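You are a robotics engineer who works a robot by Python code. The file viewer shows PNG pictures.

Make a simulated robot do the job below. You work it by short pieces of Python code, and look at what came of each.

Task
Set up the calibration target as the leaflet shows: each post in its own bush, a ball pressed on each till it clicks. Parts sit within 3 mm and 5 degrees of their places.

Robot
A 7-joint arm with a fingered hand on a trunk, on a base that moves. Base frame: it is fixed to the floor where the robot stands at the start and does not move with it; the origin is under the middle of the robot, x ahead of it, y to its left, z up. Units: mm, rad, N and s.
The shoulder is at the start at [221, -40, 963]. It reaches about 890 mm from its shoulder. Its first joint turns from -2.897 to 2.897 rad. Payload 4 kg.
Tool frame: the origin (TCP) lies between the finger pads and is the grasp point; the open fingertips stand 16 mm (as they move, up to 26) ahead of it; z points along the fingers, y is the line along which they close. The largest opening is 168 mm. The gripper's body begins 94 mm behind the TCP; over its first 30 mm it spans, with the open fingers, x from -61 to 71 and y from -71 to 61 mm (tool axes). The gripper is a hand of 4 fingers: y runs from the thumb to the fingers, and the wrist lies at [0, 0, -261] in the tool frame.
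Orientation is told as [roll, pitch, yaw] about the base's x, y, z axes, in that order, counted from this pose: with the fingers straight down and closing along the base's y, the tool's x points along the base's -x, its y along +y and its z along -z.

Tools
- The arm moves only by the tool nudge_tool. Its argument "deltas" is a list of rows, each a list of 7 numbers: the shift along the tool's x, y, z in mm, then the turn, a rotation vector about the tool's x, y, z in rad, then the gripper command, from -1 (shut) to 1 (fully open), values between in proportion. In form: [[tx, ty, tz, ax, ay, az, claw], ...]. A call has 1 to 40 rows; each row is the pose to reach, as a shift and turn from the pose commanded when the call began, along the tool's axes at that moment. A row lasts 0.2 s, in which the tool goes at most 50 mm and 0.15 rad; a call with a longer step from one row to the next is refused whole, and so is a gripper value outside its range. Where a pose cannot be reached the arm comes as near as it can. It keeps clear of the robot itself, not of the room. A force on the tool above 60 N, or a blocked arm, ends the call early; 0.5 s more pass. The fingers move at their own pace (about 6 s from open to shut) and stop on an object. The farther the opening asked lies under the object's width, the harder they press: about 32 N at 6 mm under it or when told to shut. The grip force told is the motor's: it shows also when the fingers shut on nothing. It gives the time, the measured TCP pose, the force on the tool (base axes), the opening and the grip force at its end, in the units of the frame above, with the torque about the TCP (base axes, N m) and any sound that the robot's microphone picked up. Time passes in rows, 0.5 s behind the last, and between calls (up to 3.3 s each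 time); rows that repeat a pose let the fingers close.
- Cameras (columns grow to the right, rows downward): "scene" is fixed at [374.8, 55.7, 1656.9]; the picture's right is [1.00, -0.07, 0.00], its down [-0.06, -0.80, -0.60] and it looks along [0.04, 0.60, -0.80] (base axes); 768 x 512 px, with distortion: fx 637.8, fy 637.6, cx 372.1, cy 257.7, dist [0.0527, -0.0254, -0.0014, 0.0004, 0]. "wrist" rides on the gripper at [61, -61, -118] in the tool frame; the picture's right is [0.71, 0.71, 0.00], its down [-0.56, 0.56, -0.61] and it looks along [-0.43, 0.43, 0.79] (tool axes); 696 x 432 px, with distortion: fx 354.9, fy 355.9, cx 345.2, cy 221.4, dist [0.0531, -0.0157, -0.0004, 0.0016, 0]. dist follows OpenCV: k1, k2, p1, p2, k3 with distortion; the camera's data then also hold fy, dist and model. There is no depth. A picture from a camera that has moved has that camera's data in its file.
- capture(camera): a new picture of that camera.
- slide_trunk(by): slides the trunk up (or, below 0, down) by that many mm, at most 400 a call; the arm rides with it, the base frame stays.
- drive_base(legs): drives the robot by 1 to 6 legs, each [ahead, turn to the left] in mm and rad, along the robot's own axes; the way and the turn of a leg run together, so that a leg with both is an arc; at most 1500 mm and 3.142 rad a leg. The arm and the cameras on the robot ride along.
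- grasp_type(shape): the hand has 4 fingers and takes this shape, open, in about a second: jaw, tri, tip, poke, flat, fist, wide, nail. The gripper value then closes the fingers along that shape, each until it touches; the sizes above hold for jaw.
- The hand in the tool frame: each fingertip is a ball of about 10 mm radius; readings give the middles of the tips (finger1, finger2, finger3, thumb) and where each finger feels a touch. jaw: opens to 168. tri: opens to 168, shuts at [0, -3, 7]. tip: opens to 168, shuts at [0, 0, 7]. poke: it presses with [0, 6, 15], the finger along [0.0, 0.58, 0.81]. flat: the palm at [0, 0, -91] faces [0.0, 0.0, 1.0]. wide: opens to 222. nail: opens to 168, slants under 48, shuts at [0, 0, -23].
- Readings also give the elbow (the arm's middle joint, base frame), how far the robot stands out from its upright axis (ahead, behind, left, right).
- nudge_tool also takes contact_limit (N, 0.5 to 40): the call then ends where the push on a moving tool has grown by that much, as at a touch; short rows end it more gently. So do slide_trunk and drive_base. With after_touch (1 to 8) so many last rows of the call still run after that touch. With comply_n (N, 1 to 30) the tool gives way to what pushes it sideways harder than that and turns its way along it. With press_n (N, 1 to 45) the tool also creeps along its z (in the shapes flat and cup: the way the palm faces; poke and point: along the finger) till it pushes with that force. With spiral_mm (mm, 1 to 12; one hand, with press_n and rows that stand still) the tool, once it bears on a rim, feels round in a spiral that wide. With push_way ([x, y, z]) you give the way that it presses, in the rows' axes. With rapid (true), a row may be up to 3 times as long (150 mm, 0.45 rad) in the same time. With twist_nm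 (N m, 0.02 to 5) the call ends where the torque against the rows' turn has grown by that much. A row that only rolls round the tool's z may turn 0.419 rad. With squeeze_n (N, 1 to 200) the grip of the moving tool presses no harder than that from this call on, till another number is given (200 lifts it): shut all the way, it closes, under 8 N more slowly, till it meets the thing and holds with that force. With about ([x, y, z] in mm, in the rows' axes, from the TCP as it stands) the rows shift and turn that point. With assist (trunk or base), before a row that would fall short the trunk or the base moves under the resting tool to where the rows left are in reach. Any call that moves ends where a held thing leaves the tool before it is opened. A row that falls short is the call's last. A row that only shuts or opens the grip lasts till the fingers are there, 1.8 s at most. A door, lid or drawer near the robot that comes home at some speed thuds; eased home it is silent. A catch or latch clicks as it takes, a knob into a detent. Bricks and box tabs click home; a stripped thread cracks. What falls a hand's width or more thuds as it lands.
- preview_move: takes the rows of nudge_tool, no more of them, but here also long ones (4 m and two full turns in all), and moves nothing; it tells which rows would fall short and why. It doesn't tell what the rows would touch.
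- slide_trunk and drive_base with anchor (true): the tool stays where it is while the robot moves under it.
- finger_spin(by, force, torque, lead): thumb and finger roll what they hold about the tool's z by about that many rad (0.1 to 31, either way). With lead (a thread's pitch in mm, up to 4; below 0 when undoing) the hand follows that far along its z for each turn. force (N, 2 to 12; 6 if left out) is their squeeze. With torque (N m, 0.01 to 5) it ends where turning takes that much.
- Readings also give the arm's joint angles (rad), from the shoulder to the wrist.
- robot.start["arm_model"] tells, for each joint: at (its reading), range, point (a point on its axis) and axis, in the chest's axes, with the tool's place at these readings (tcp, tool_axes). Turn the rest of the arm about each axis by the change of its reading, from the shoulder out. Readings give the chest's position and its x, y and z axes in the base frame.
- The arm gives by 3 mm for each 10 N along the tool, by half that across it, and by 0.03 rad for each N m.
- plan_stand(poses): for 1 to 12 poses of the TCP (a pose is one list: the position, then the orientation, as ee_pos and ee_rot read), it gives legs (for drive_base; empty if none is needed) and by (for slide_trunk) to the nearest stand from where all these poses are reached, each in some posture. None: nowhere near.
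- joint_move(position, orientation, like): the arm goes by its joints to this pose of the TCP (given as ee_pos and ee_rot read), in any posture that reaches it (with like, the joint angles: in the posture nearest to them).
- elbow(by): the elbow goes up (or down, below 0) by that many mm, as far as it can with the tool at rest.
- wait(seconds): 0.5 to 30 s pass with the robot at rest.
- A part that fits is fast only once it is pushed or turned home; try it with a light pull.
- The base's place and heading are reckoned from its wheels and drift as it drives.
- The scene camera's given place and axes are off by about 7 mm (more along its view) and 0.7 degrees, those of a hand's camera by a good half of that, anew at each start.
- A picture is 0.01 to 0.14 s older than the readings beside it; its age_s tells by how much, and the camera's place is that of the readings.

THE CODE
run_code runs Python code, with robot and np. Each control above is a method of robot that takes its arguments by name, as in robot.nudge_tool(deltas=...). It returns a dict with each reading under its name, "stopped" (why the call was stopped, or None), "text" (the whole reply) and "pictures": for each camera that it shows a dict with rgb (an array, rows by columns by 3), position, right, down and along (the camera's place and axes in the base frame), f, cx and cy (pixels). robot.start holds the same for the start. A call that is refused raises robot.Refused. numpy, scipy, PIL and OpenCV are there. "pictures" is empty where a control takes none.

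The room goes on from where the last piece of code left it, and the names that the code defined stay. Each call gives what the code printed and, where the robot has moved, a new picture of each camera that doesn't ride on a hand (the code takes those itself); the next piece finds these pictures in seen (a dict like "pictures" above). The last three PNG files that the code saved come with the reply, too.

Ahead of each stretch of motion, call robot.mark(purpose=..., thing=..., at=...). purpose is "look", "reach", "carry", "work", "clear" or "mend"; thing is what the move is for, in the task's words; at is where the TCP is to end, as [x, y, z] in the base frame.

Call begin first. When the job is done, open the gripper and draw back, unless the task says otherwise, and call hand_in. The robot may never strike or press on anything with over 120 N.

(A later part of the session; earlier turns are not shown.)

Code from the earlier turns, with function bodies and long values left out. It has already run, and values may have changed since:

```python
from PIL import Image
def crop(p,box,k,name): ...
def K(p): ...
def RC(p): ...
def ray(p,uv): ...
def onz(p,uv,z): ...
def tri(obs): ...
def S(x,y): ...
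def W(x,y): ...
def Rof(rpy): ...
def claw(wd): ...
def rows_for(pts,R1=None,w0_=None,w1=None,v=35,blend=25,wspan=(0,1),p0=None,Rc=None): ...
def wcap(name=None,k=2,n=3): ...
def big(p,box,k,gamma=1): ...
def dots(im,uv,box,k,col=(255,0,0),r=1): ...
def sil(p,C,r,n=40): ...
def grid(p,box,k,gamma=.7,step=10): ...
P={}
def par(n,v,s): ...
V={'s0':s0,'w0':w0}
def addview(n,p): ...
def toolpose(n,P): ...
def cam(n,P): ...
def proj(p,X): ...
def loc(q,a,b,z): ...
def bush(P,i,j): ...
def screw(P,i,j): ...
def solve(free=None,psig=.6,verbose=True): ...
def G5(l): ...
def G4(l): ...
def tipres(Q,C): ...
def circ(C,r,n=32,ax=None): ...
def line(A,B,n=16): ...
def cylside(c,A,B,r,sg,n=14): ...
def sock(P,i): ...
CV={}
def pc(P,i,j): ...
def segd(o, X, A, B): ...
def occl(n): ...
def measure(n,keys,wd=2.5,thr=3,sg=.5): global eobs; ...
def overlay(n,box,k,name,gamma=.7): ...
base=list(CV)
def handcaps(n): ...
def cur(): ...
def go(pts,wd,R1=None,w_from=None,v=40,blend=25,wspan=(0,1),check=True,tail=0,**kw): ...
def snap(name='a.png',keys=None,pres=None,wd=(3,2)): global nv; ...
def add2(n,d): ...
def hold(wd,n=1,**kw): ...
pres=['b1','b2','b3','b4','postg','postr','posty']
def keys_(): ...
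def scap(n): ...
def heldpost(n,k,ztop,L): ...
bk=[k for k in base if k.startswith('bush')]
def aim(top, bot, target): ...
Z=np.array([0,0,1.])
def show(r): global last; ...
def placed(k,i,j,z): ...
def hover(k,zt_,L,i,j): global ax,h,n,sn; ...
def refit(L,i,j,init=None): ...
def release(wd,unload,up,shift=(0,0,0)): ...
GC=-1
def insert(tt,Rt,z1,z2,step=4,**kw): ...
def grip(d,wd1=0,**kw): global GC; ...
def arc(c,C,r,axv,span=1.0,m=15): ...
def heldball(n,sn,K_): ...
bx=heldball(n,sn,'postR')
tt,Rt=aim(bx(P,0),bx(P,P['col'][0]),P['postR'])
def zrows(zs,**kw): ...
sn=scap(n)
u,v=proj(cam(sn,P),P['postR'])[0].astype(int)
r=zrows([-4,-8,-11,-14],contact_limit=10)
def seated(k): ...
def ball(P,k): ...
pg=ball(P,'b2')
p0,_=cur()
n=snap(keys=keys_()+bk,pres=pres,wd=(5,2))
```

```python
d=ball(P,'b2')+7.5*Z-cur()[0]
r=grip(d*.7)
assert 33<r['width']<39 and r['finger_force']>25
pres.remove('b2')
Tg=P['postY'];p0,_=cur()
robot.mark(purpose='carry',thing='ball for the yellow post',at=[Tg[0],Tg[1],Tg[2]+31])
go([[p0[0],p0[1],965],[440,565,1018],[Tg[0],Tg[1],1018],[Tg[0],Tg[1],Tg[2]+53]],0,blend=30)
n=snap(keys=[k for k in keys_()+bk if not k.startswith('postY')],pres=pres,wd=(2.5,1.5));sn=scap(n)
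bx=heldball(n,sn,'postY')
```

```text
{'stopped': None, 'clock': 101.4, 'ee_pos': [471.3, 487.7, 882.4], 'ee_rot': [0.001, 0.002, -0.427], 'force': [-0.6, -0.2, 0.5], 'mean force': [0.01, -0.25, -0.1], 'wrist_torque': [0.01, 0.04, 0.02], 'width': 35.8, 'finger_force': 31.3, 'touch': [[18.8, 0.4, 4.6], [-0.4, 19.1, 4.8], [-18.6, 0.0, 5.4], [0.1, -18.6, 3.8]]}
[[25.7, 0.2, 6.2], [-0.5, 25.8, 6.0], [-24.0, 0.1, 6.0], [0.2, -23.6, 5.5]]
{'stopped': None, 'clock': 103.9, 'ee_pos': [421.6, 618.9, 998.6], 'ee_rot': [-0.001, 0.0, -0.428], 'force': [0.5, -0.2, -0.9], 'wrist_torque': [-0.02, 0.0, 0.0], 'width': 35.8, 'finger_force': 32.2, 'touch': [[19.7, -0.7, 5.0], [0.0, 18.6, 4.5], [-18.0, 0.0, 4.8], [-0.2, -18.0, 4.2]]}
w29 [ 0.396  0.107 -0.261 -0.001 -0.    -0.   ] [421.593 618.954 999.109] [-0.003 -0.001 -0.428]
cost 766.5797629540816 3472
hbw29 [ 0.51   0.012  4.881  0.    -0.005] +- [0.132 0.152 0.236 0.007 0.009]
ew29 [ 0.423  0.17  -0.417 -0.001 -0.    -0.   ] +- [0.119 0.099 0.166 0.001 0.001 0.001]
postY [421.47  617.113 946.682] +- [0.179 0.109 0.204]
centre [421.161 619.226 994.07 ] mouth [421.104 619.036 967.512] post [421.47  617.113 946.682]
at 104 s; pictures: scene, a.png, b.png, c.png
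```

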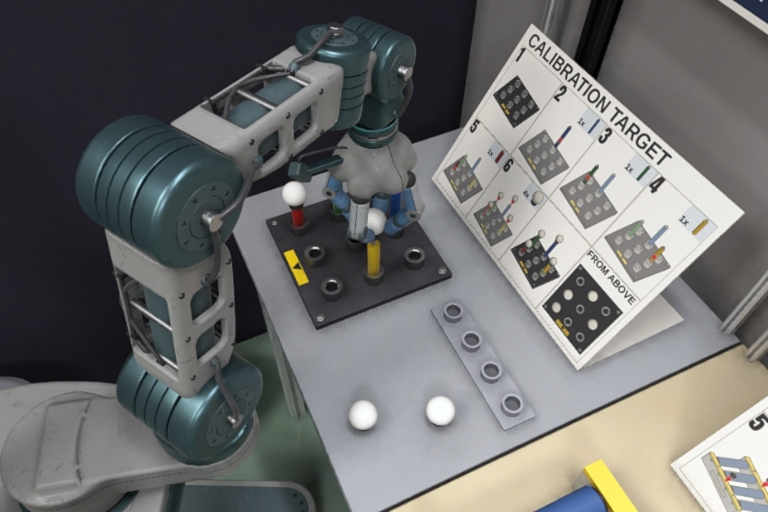

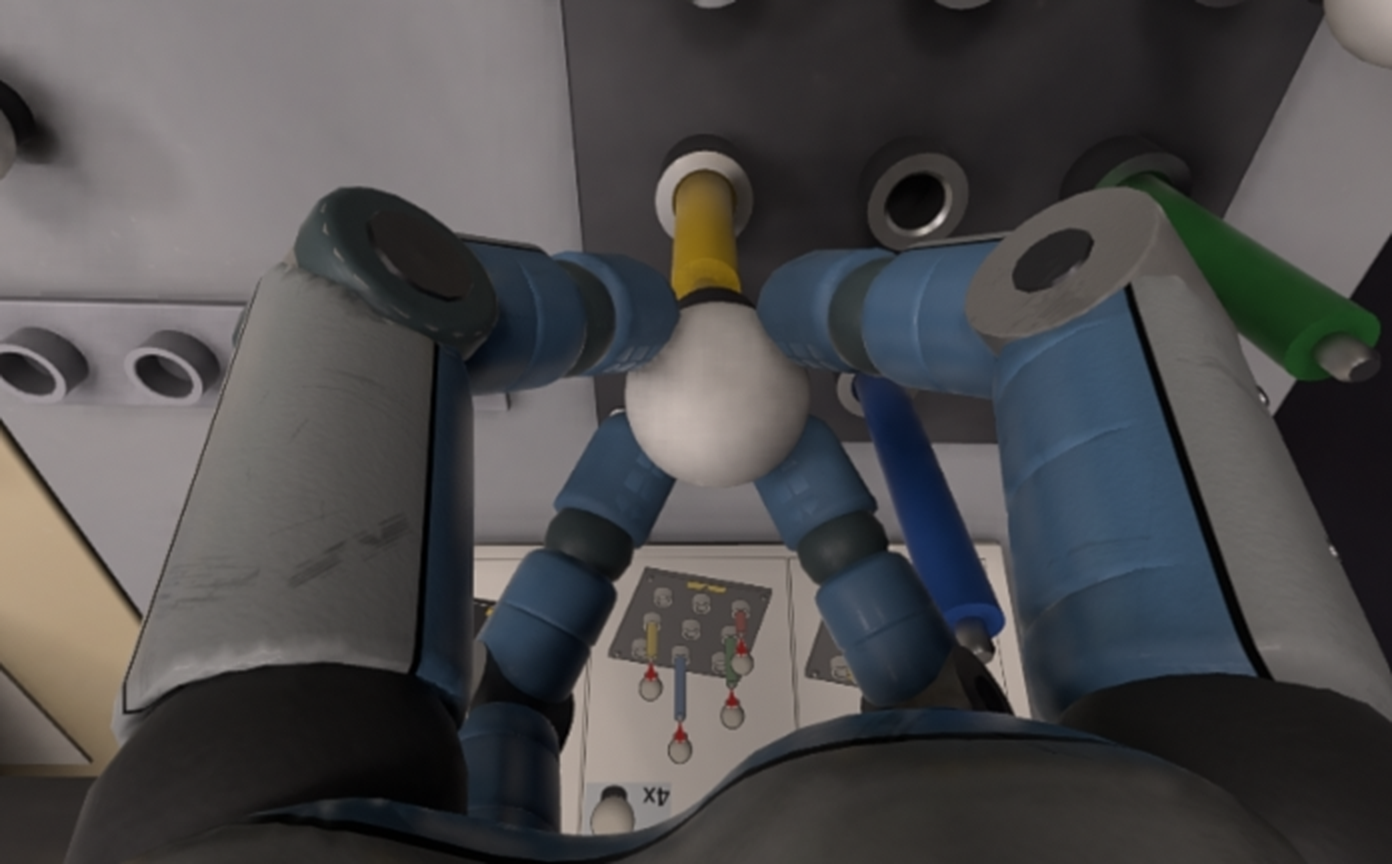

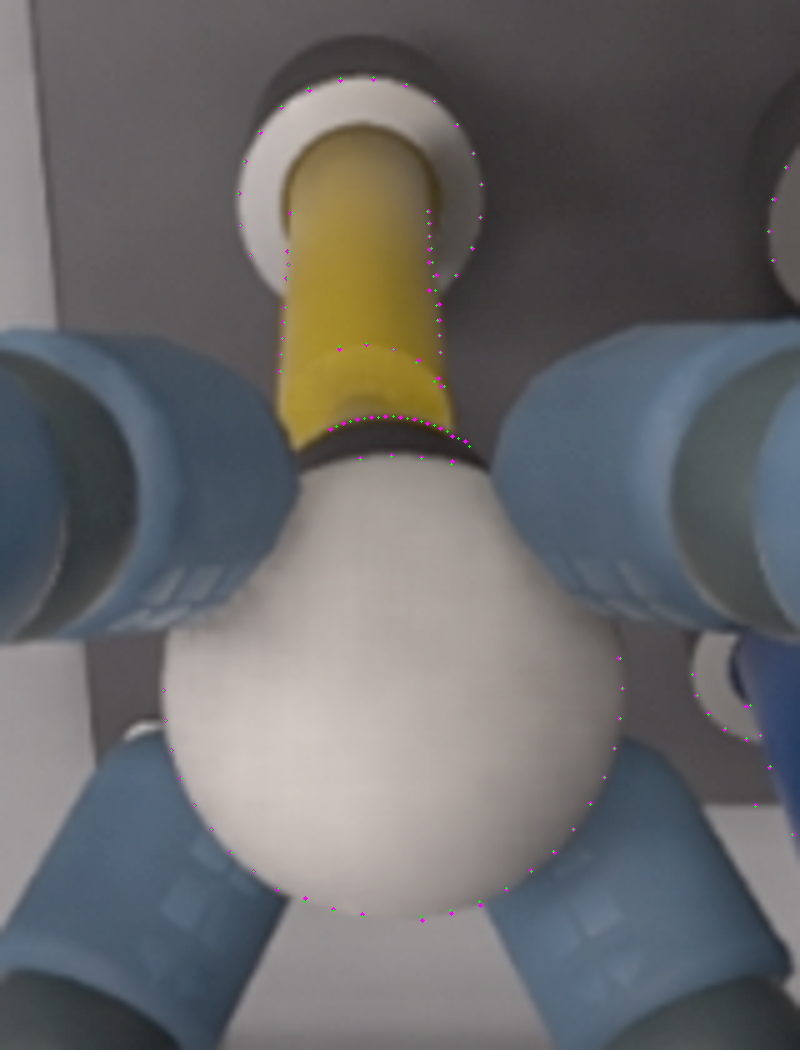

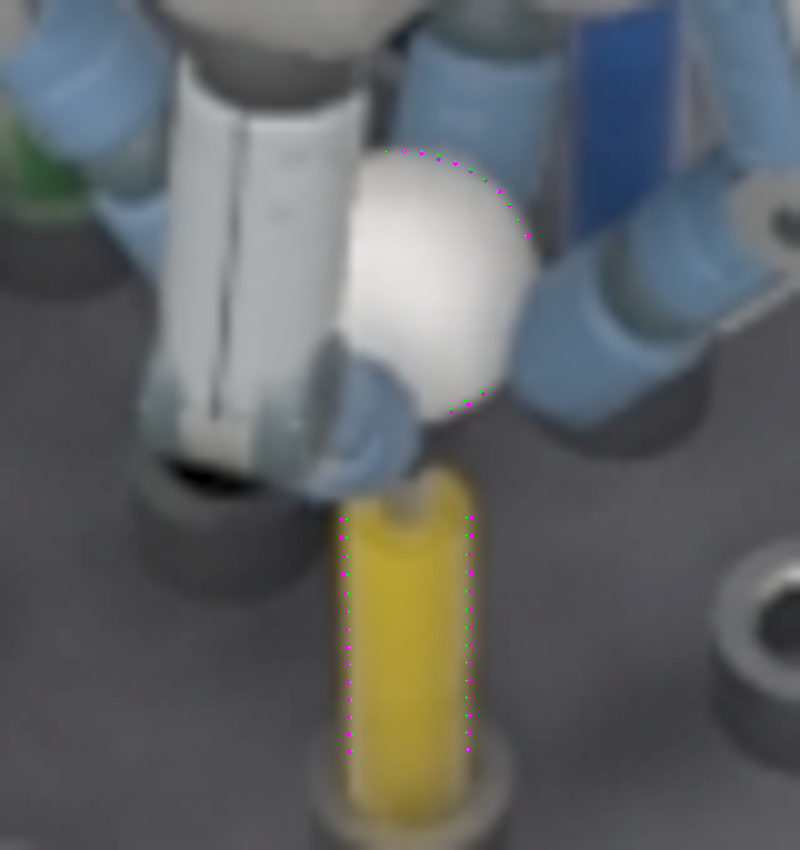

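```python
def presson(K_,name):
    global n,sn,tt
    tt,Rt=aim(bx(P,0),bx(P,P['col'][0]),P[K_])
    robot.mark(purpose='work',thing='ball on the %s post'%name,at=[*map(float,tt)])
    r=insert(tt,Rt,14,-6,step=2.5,contact_limit=12)
    if r.get('heard')=='snap' and abs(r['ee_pos'][2]-tt[2])<2: zrows([2,5,8,10],contact_limit=4)
    n=snap(keys=[k for k in keys_()+bk if not k.startswith(K_)],pres=pres,wd=(2.5,1.5));sn=scap(n);print(cur()[0]-tt)
    u,v=proj(cam(sn,P),P[K_])[0].astype(int)
    Image.fromarray(np.hstack([big(V[sn],(u-35,v-50,u+35,v+35),10,.7),big(V[n],(300,70,410,240),5,.7)])).save('b.png')
presson('postY','yellow')
```

```text
{'stopped': "stopped in row 11: the force on the tool changed by as much as was asked; the commanded pose now lies on the row's line, as far along as the tool got", 'clock': 106.9, 'ee_pos': [422.7, 616.4, 977.2], 'ee_rot': [0.012, 0.002, -0.427], 'force': [-0.1, 0.6, 1.1], 'wrist_torque': [0.03, 0.0, -0.02], 'width': 35.7, 'finger_force': 32.2, 'touch': [[18.7, -0.1, 4.8], [-0.1, 19.3, 4.7], [-18.3, 0.3, 5.7], [-0.1, -17.7, 3.9]], 'heard': 'snap'}
depth 0.9221639076992005 aim [421.919 616.869 978.122]
{'stopped': None, 'clock': 108.2, 'ee_pos': [423.2, 614.5, 987.2], 'ee_rot': [0.009, 0.0, -0.428], 'force': [-0.1, 2.4, -1.6], 'wrist_torque': [0.19, 0.01, 0.03], 'width': 35.7, 'finger_force': 32.0, 'touch': [[18.6, -0.6, 4.6], [0.2, 19.4, 5.3], [-18.9, 0.5, 4.8], [0.6, -17.9, 3.8]]}
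w30 [-0.897  0.76   0.237  0.    -0.     0.001] [422.231 615.746 987.455] [ 0.009 -0.    -0.428]
[ 0.312 -1.122  9.333]
at 108 s; pictures: scene, a.png, b.png
```

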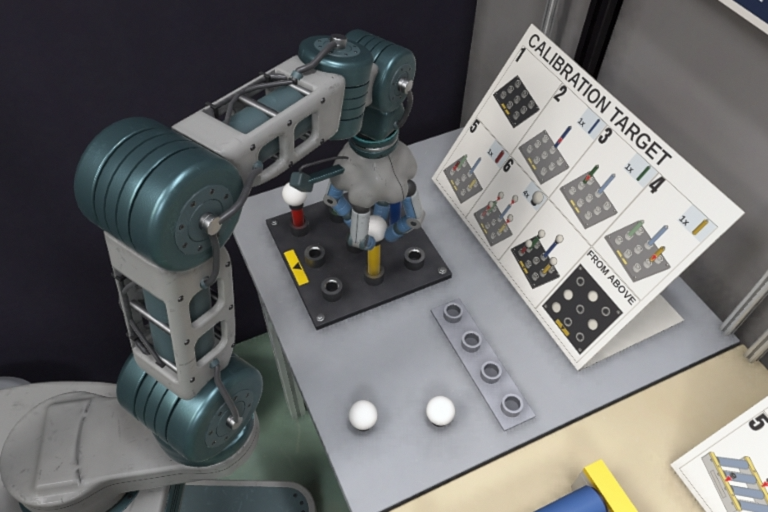

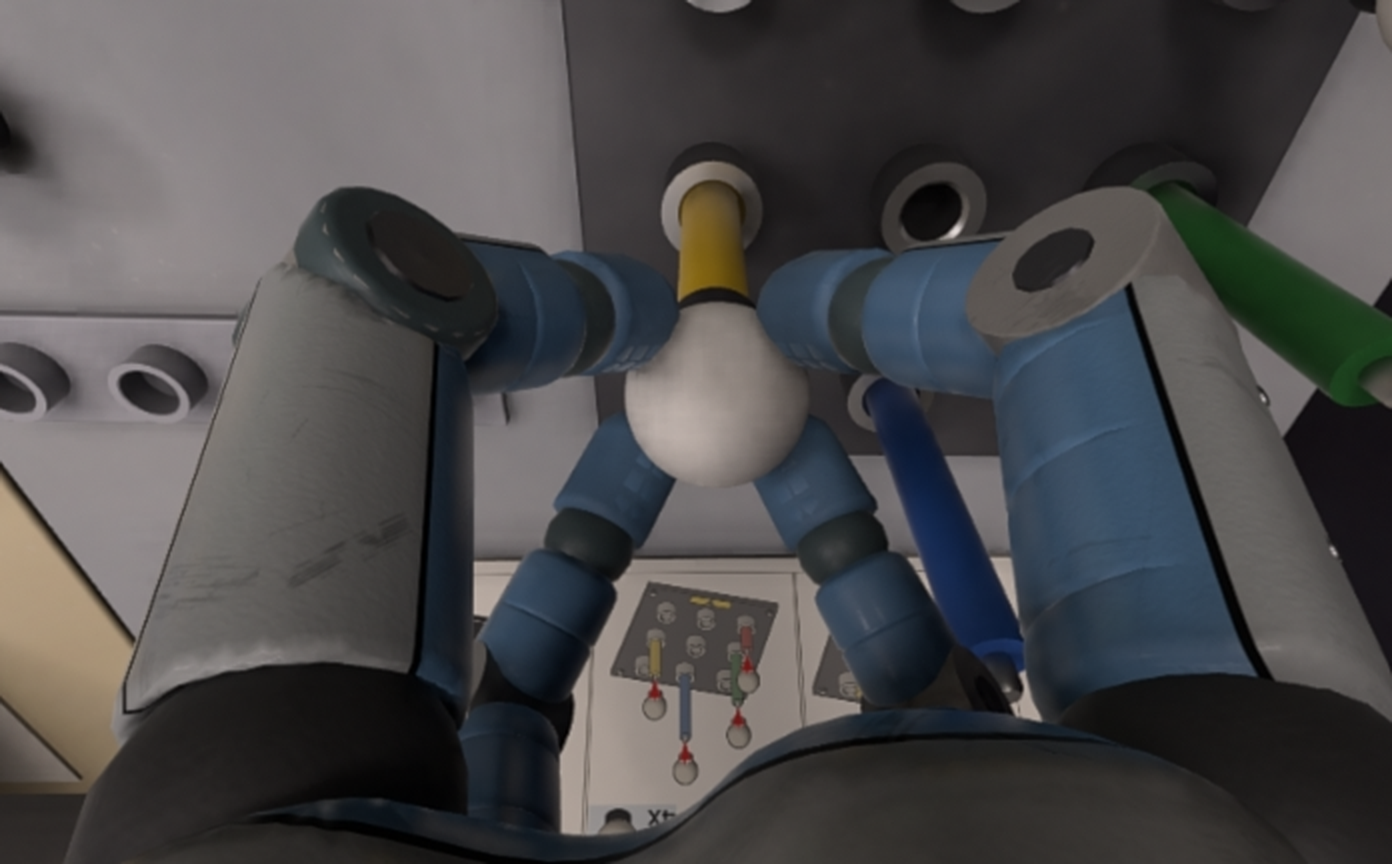

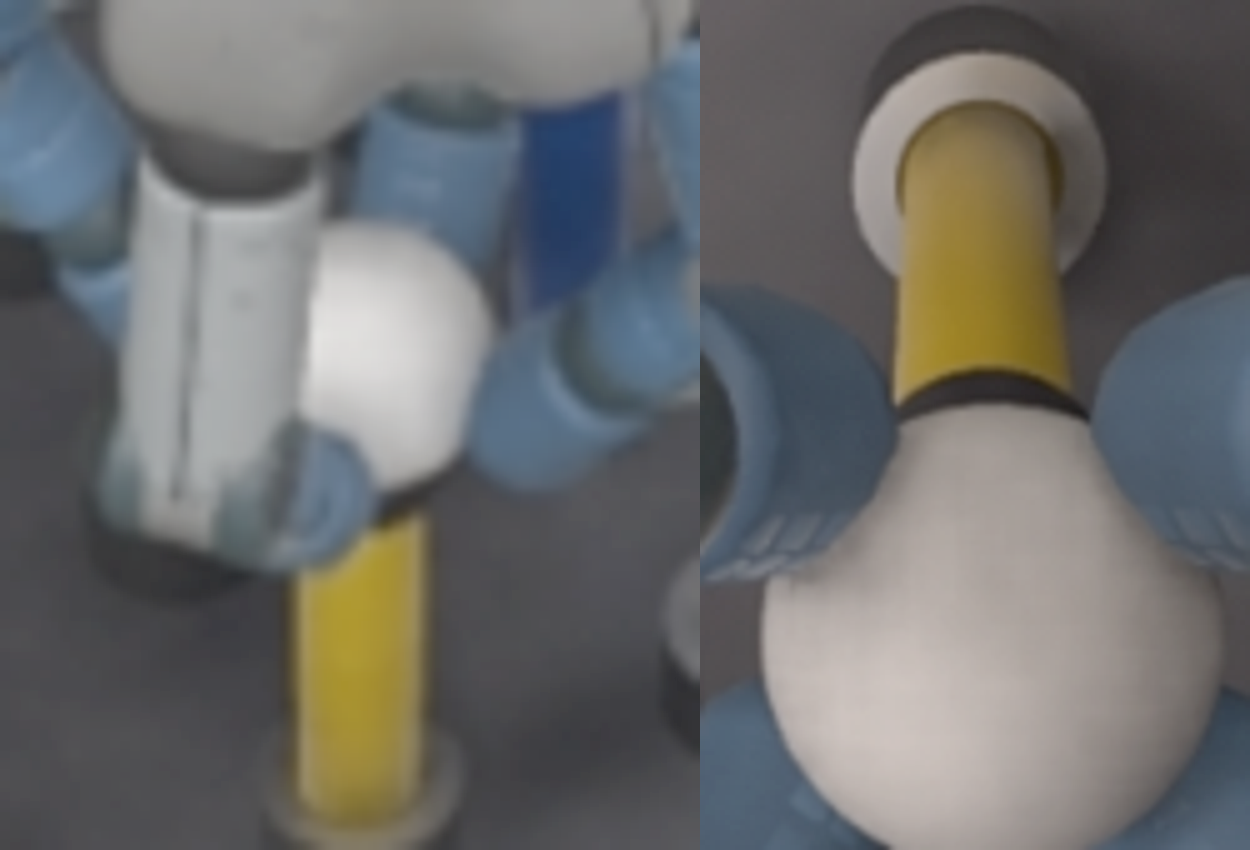

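```python
r=zrows([-4,-8,-11,-14],contact_limit=10)
assert r['ee_pos'][2]<tt[2]+1.5
robot.mark(purpose='clear',thing='ball on the yellow post',at=[422,617,1026])
release(54,0,48)
seated('Y')
n=snap('b.png',keys=keys_()+bk,pres=pres,wd=(2.5,1.5));solve(['e'+n,'bR','bY','postG','postB'])
pg=ball(P,'b3');p0,_=cur()
robot.mark(purpose='reach',thing='ball for the green post',at=[pg[0],pg[1],pg[2]+7])
go([[p0[0]-10,p0[1]-80,1030],[pg[0]+.7,pg[1],960],[pg[0]+.7,pg[1],pg[2]+8]],54,blend=30,v=38)
n=snap(keys=keys_()+bk,pres=pres,wd=(5,2));solve(['e'+n,'b3']);print(cur()[0]-ball(P,'b3'))
```

```text
{'stopped': "stopped in row 4: the force on the tool changed by as much as was asked; the commanded pose now lies on the row's line, as far along as the tool got", 'clock': 109.9, 'ee_pos': [422.4, 615.2, 977.9], 'ee_rot': [0.007, 0.0, -0.428], 'force': [-0.6, 1.8, 1.4], 'wrist_torque': [0.1, 0.04, 0.0], 'width': 35.7, 'finger_force': 32.4, 'touch': [[19.4, -0.8, 5.3], [0.1, 19.3, 4.8], [-17.9, -0.1, 5.7], [0.4, -17.9, 3.9]]}
{'stopped': None, 'clock': 112.0, 'ee_pos': [421.6, 617.3, 1024.6], 'ee_rot': [-0.005, 0.002, -0.426], 'force': [0.5, 1.1, 0.2], 'wrist_torque': [-0.01, 0.02, -0.02], 'width': 54.7, 'finger_force': 0.0}
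w31 [-0.152  0.451  0.751 -0.002 -0.    -0.002] [ 421.637  617.217 1026.836] [-0.006  0.002 -0.429]
cost 803.2913945205574 3701
ew31 [-0.184  0.535  0.874 -0.002 -0.    -0.002] +- [0.122 0.13  0.145 0.001 0.001 0.   ]
bR [307.573 724.441 950.789] +- [0.158 0.102 0.368]
bY [420.27  616.734 976.282] +- [0.208 0.151 0.453]
postG [374.854 748.926 970.682] +- [0.071 0.048 0.091]
postB [463.326 706.92  996.055] +- [0.139 0.106 0.195]
{'stopped': None, 'clock': 114.8, 'ee_pos': [389.1, 386.5, 879.3], 'ee_rot': [0.0, 0.003, -0.428], 'force': [0.5, 0.8, 0.4], 'wrist_torque': [0.0, -0.01, 0.02], 'width': 54.7, 'finger_force': 0.0}
w32 [ 1.489 -0.291  0.271 -0.    -0.    -0.001] [390.525 385.909 880.537] [ 0.     0.001 -0.428]
cost 818.9174438274803 3722
ew32 [ 1.554 -0.339  0.274 -0.    -0.    -0.001] +- [0.154 0.096 0.232 0.001 0.001 0.001]
b3 [387.839 386.863] +- [0.071 0.055]
[ 2.75  -1.002  5.063]
at 115 s; pictures: scene, b.png, a.png
```

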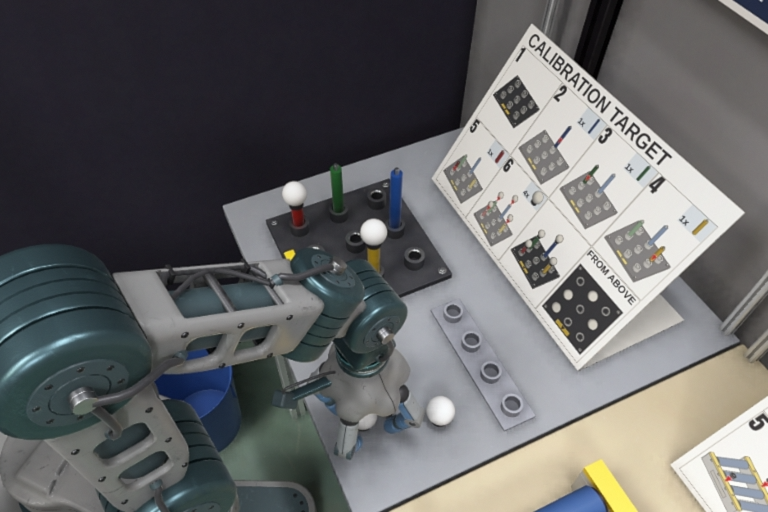

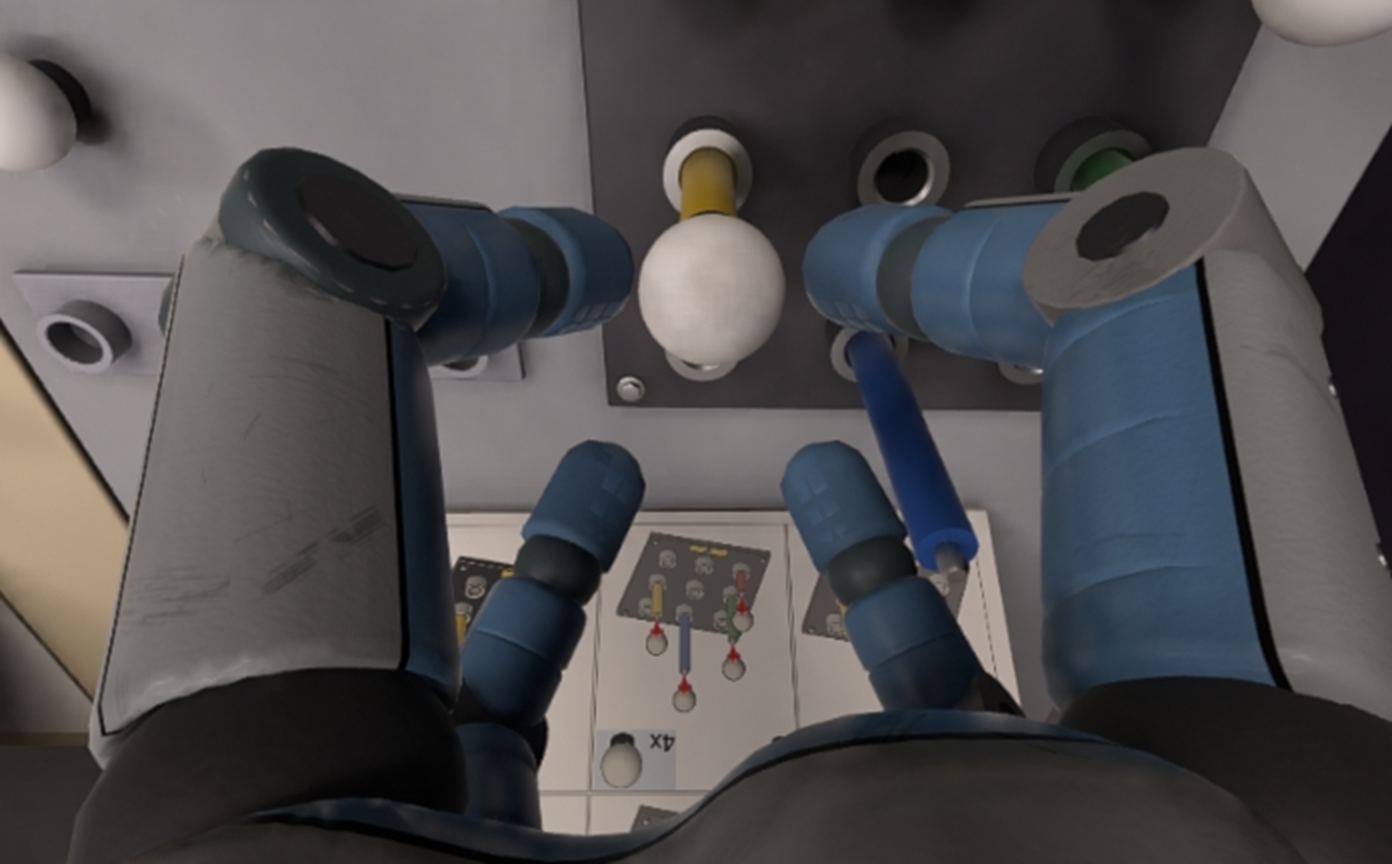

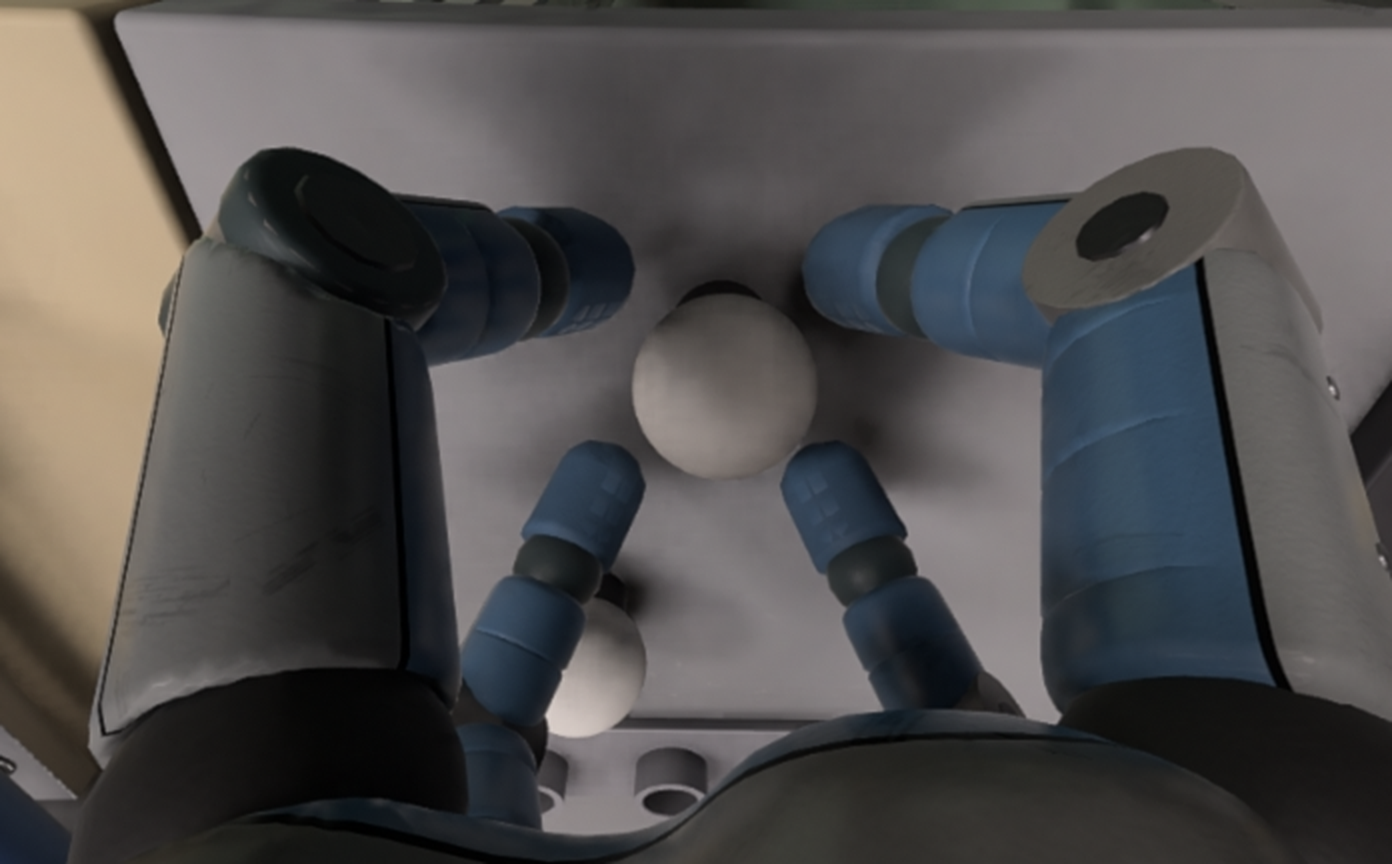

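```python
d=ball(P,'b3')+7.5*Z-cur()[0]
r=grip(d*.75)
assert 33<r['width']<39 and r['finger_force']>25
pres.remove('b3')
Tg=P['postG'];p0,_=cur()
robot.mark(purpose='carry',thing='ball for the green post',at=[Tg[0],Tg[1],Tg[2]+31])
go([[p0[0],p0[1],965],[383,520,1045],[Tg[0],Tg[1],1045],[Tg[0],Tg[1],Tg[2]+53]],0,blend=30)
n=snap(keys=[k for k in keys_()+bk if not k.startswith('postG')],pres=pres,wd=(2.5,1.5));sn=scap(n)
bx=heldball(n,sn,'postG')
```

```text
{'stopped': None, 'clock': 116.5, 'ee_pos': [388.9, 386.1, 881.5], 'ee_rot': [0.002, 0.003, -0.428], 'force': [-0.2, 0.3, 0.1], 'mean force': [0.04, 0.02, 0.16], 'wrist_torque': [-0.01, -0.02, 0.02], 'width': 35.2, 'finger_force': 22.3, 'touch': [[18.1, 0.8, 4.8], [-0.3, 17.6, 5.9], [-19.2, -0.4, 5.3], [-0.1, -19.2, 3.9]]}
[[23.7, -0.3, 6.0], [0.0, 24.2, 5.7], [-25.1, -0.6, 6.0], [0.1, -25.0, 5.0]]
Traceback (most recent call last):
  File "code40", line 3, in <module>
    assert 33<r['width']<39 and r['finger_force']>25
           ^^^^^^^^^^^^^^^^^^^^^^^^^^^^^^^^^^^^^^^^^
AssertionError
at 117 s; pictures: scene
```

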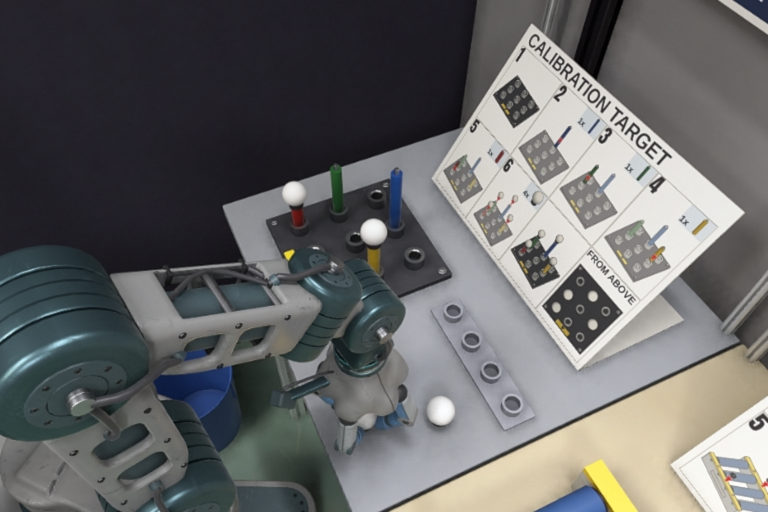

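```python
pres.remove('b3')
Tg=P['postG'];p0,_=cur()
robot.mark(purpose='carry',thing='ball for the green post',at=[Tg[0],Tg[1],Tg[2]+31])
go([[p0[0],p0[1],965],[383,520,1045],[Tg[0],Tg[1],1045],[Tg[0],Tg[1],Tg[2]+53]],0,blend=30)
n=snap(keys=[k for k in keys_()+bk if not k.startswith('postG')],pres=pres,wd=(2.5,1.5));sn=scap(n)
bx=heldball(n,sn,'postG')
```

```text
{'stopped': None, 'clock': 120.4, 'ee_pos': [371.2, 749.9, 1024.5], 'ee_rot': [0.0, 0.003, -0.428], 'force': [-0.9, 0.5, -0.1], 'wrist_torque': [0.01, 0.04, 0.01], 'width': 35.8, 'finger_force': 22.4, 'touch': [[17.2, 0.6, 5.7], [0.3, 17.8, 4.7], [-18.4, -0.5, 5.2], [0.3, -18.8, 3.6]]}
w33 [ 0.019  0.117  0.413 -0.001  0.001 -0.   ] [ 371.743  748.863 1024.899] [-0.001  0.003 -0.427]
cost 849.6758178256505 3907
hbw33 [-0.325 -0.73   3.966 -0.007 -0.002] +- [0.132 0.137 0.222 0.007 0.008]
ew33 [-0.025  0.099  0.469 -0.001  0.001  0.   ] +- [0.119 0.104 0.158 0.001 0.001 0.001]
postG [374.84  748.926 970.69 ] +- [0.069 0.047 0.089]
centre [ 371.679  748.048 1020.989] mouth [371.732 747.927 994.43 ] post [374.84  748.926 970.69 ]
at 120 s; pictures: scene, a.png, b.png, c.png
```

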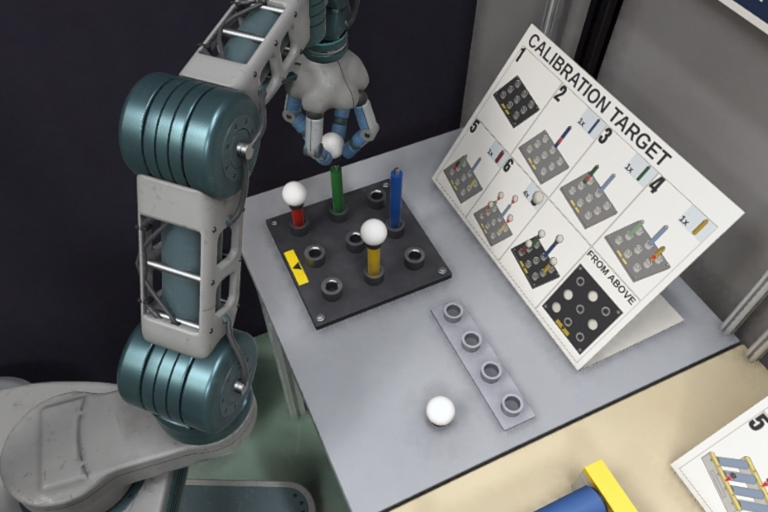

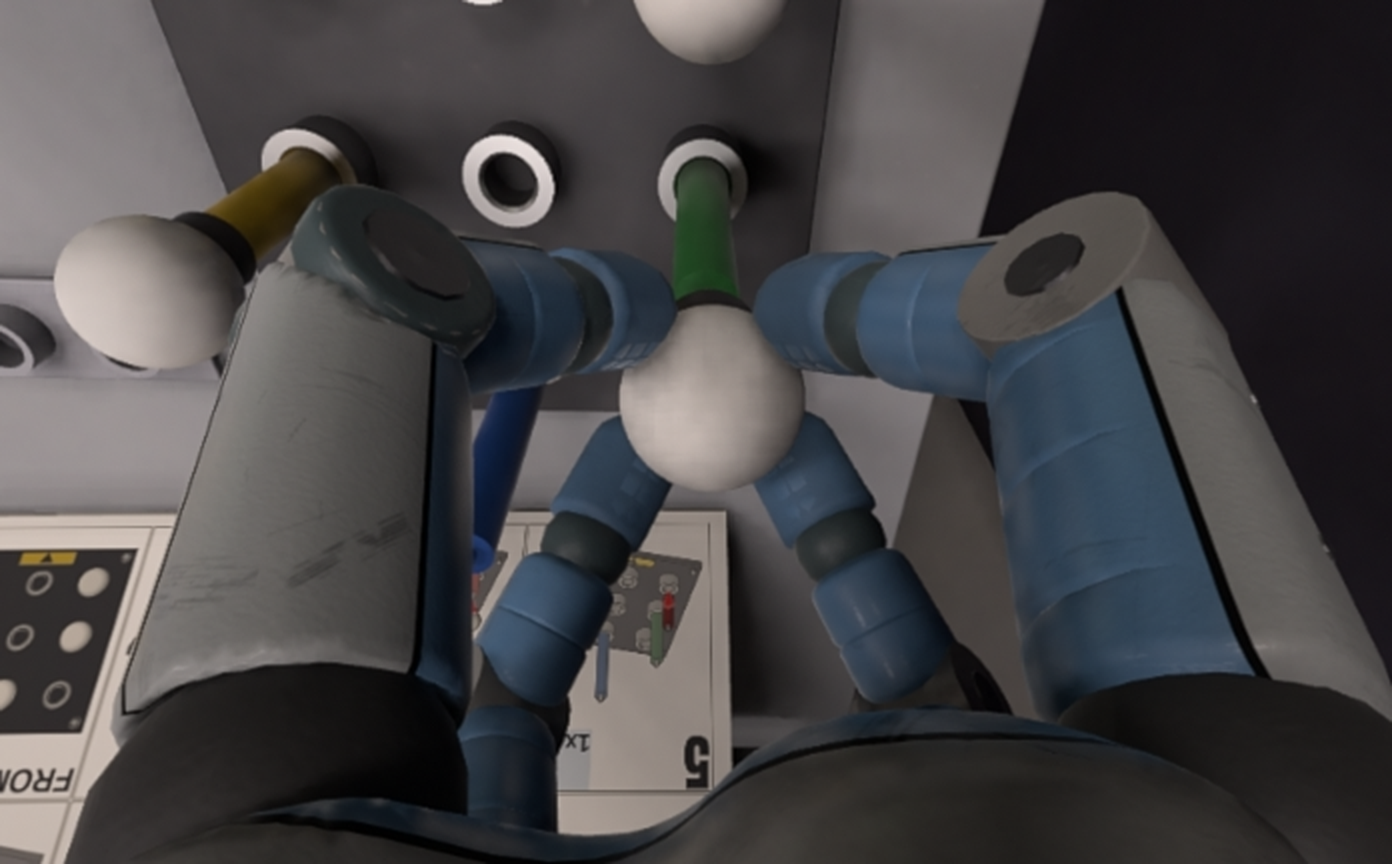

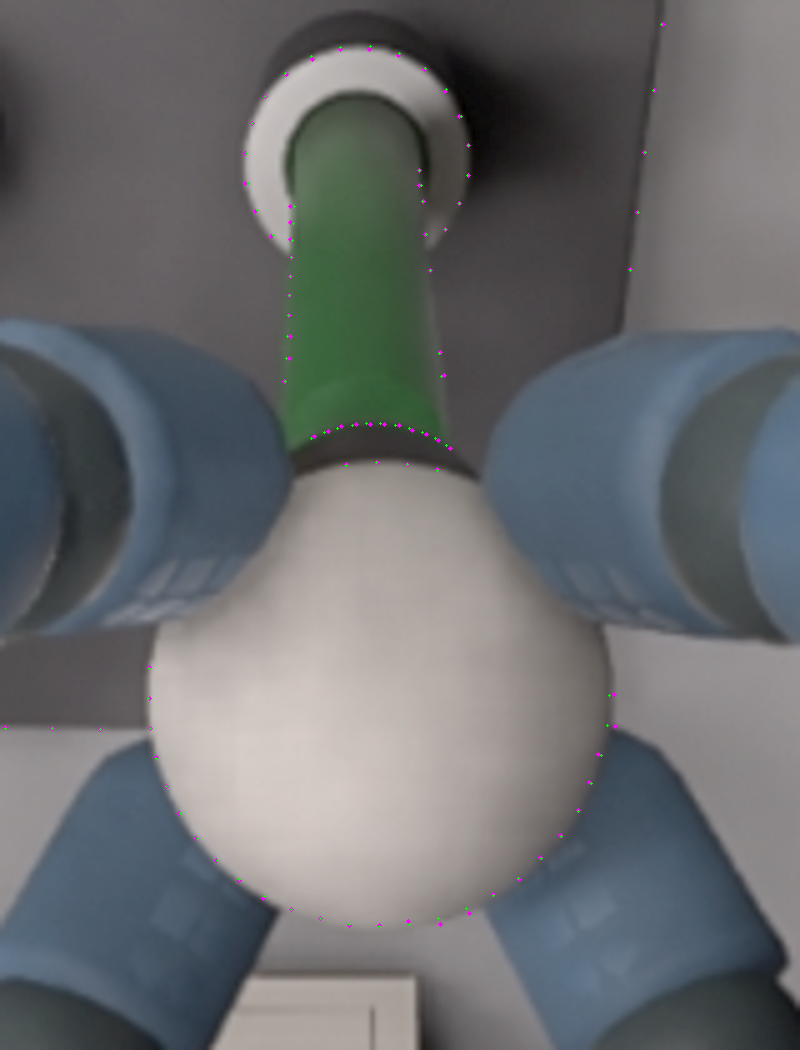

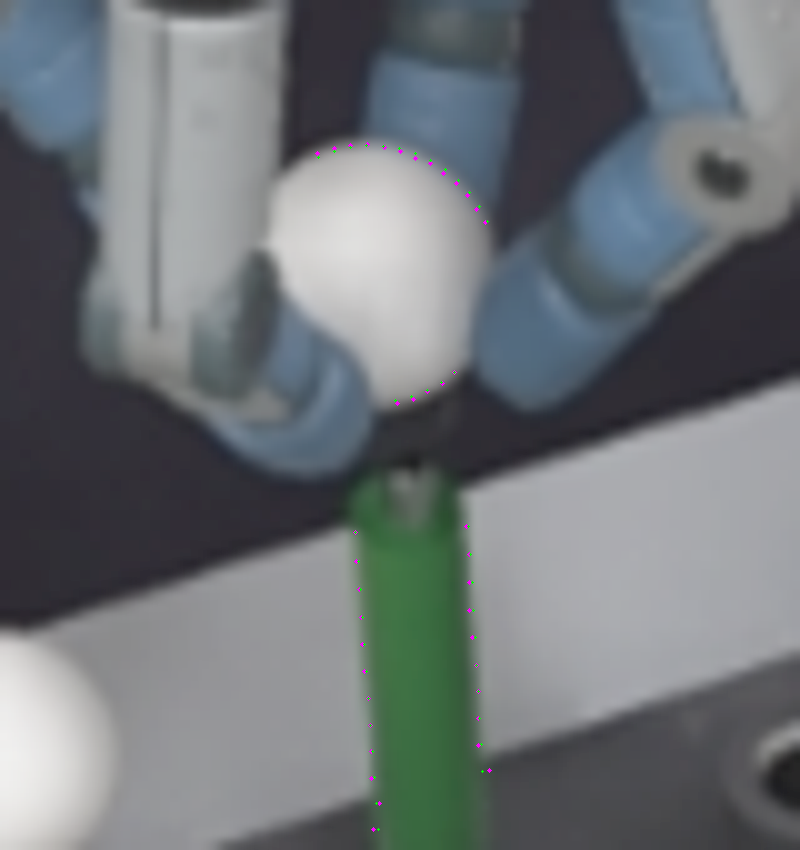

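```python
presson('postG','green')
```

```text
{'stopped': "stopped in row 11: the force on the tool changed by as much as was asked; the commanded pose now lies on the row's line, as far along as the tool got", 'clock': 123.3, 'ee_pos': [374.9, 749.8, 1001.4], 'ee_rot': [0.005, 0.003, -0.427], 'force': [-1.0, -0.5, 0.9], 'wrist_torque': [0.04, 0.02, -0.02], 'width': 36.5, 'finger_force': 32.5, 'touch': [[18.6, 0.7, 4.9], [0.1, 18.3, 4.6], [-18.6, -0.2, 4.1], [-0.4, -19.0, 4.3]], 'heard': 'snap'}
depth -0.18186043662387874 aim [ 374.868  749.706 1001.218]
{'stopped': None, 'clock': 124.7, 'ee_pos': [374.8, 750.5, 1011.2], 'ee_rot': [0.005, 0.005, -0.427], 'force': [-0.4, -0.2, -0.9], 'wrist_torque': [0.03, 0.0, 0.0], 'width': 36.0, 'finger_force': 22.6, 'touch': [[17.8, -0.5, 5.3], [-0.1, 18.1, 5.3], [-18.7, 0.8, 3.4], [0.0, -18.9, 3.8]]}
w34 [ 0.322 -0.281 -0.159 -0.001  0.    -0.   ] [ 375.343  750.367 1011.238] [ 0.004  0.004 -0.427]
[ 0.474  0.661 10.02 ]
at 125 s; pictures: scene, a.png, b.png
```

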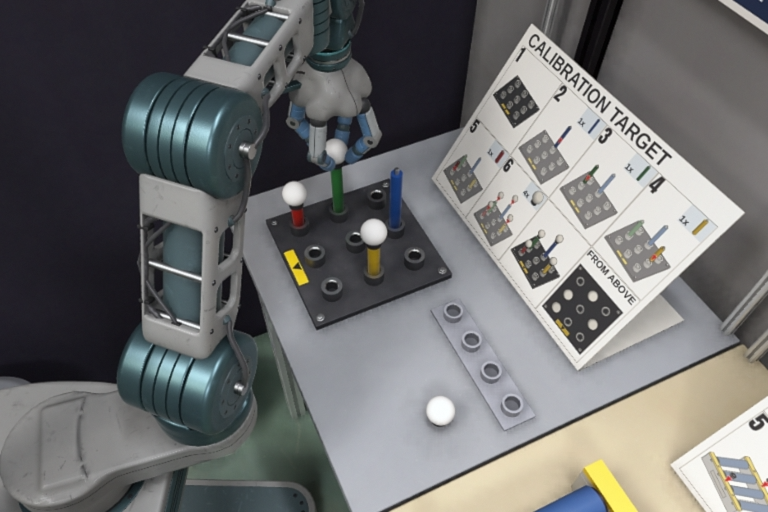

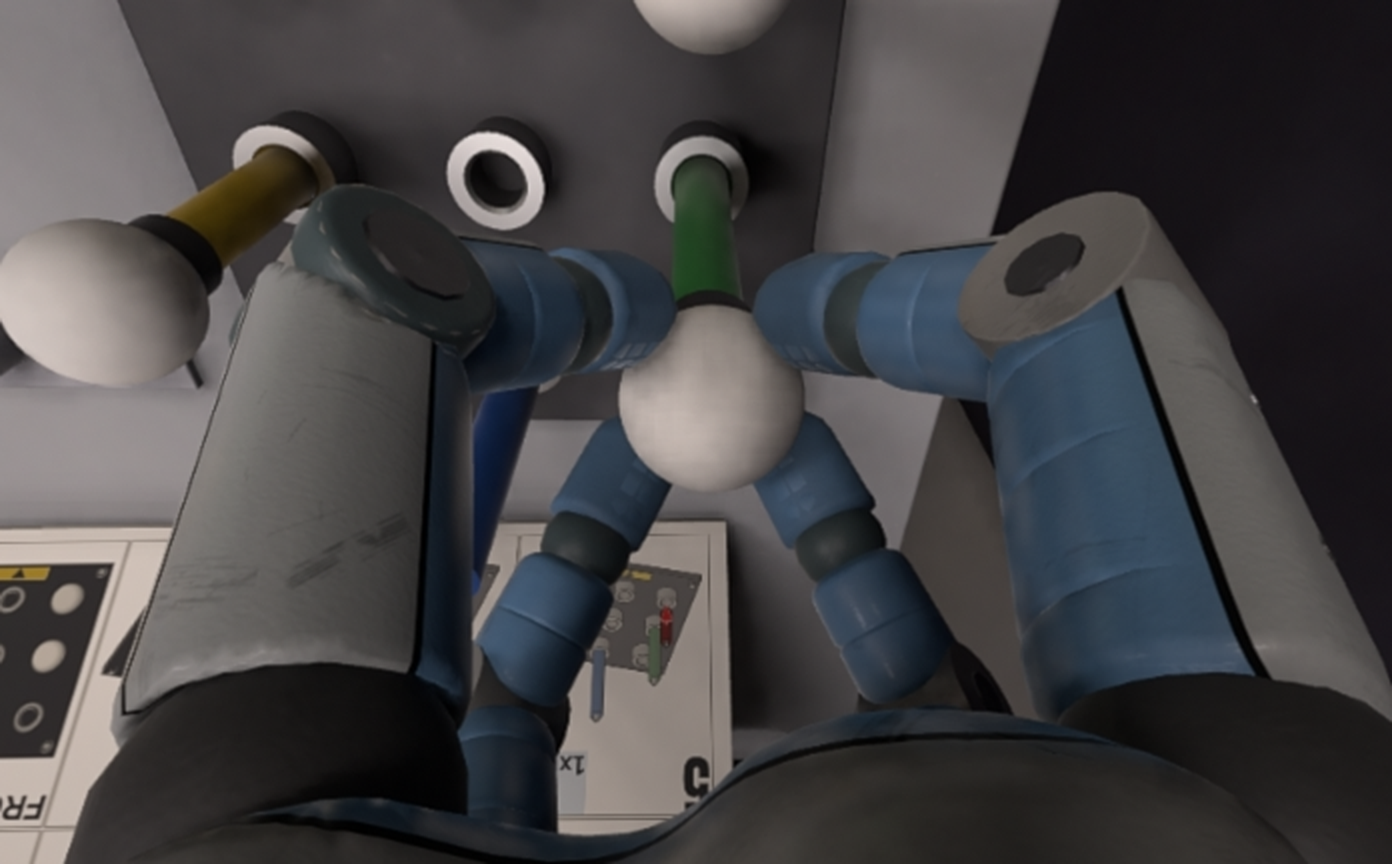

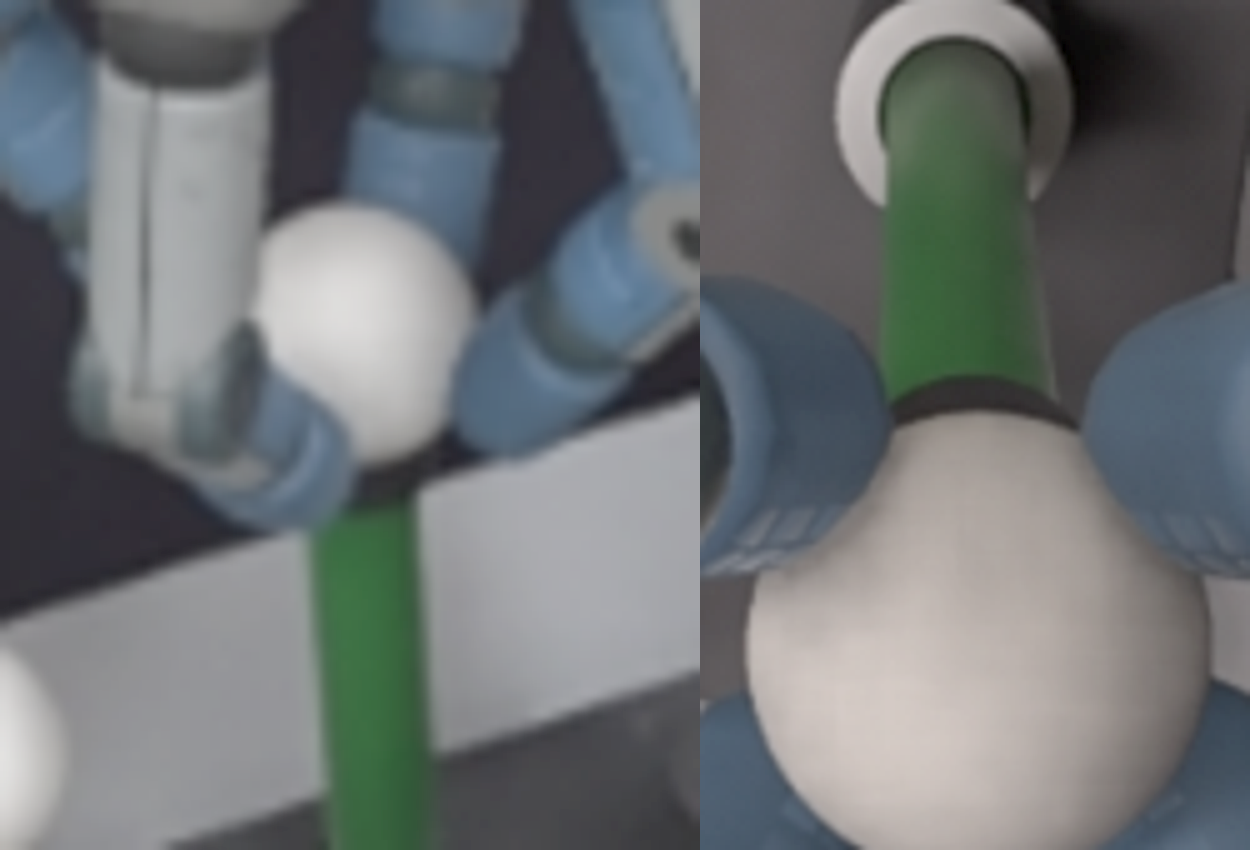

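```python
r=zrows([-4,-8,-11,-14],contact_limit=10)
assert r['ee_pos'][2]<tt[2]+1.5
robot.mark(purpose='clear',thing='ball on the green post',at=[375,749,1050])
release(54,0,49)
seated('G')
n=snap('b.png',keys=keys_()+bk,pres=pres,wd=(2.5,1.5));solve(['e'+n,'bR','bY','bG','postB'])
pg=ball(P,'b4');p0,_=cur()
robot.mark(purpose='reach',thing='ball for the blue post',at=[pg[0],pg[1],pg[2]+7])
go([[445,525,1050],[pg[0],pg[1],965],[pg[0],pg[1],pg[2]+8.5]],54,blend=30,v=38)
n=snap(keys=keys_()+bk,pres=pres,wd=(5,2));solve(['e'+n,'b4']);print(cur()[0]-ball(P,'b4'))
```

```text
{'stopped': "stopped in row 4: the force on the tool changed by as much as was asked; the commanded pose now lies on the row's line, as far along as the tool got", 'clock': 126.3, 'ee_pos': [376.0, 749.6, 1001.8], 'ee_rot': [0.005, 0.005, -0.427], 'force': [0.3, -0.3, 1.8], 'wrist_torque': [0.05, 0.01, 0.0], 'width': 36.1, 'finger_force': 32.0, 'touch': [[17.8, 0.0, 5.7], [-0.2, 17.7, 4.8], [-19.8, 0.7, 4.1], [0.4, -18.9, 4.0]]}
{'stopped': None, 'clock': 128.5, 'ee_pos': [374.2, 749.9, 1049.2], 'ee_rot': [0.001, -0.007, -0.427], 'force': [-0.8, 0.5, 0.2], 'wrist_torque': [0.02, 0.01, 0.01], 'width': 54.3, 'finger_force': 0.0}
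w35 [ 0.407  0.105  0.645  0.    -0.001 -0.001] [ 374.786  749.922 1050.983] [ 0.002 -0.008 -0.428]
cost 873.0797035039569 4133
ew35 [ 0.415 -0.065  1.094  0.001 -0.    -0.   ] +- [0.192 0.132 0.232 0.001 0.001 0.001]
bR [307.42  724.343 951.112] +- [0.095 0.08  0.271]
bY [420.245 616.725 976.244] +- [0.108 0.072 0.19 ]
bG [ 373.886  748.265 1000.044] +- [0.247 0.148 0.475]
postB [463.333 706.933 995.991] +- [0.107 0.073 0.16 ]
{'stopped': None, 'clock': 132.5, 'ee_pos': [489.6, 384.3, 882.5], 'ee_rot': [-0.003, 0.005, -0.426], 'force': [0.1, 0.4, 0.1], 'wrist_torque': [-0.01, -0.01, -0.01], 'width': 54.3, 'finger_force': 0.1}
w36 [ 0.56   0.921 -1.263  0.    -0.    -0.   ] [490.83  385.474 881.66 ] [-0.003  0.005 -0.427]
cost 876.1508230768686 4149
ew36 [ 0.498  1.042 -1.266  0.    -0.    -0.   ] +- [0.156 0.094 0.234 0.001 0.001 0.001]
b4 [490.369 384.209] +- [0.064 0.049]
[0.399 1.387 6.181]
at 133 s; pictures: scene, b.png, a.png
```

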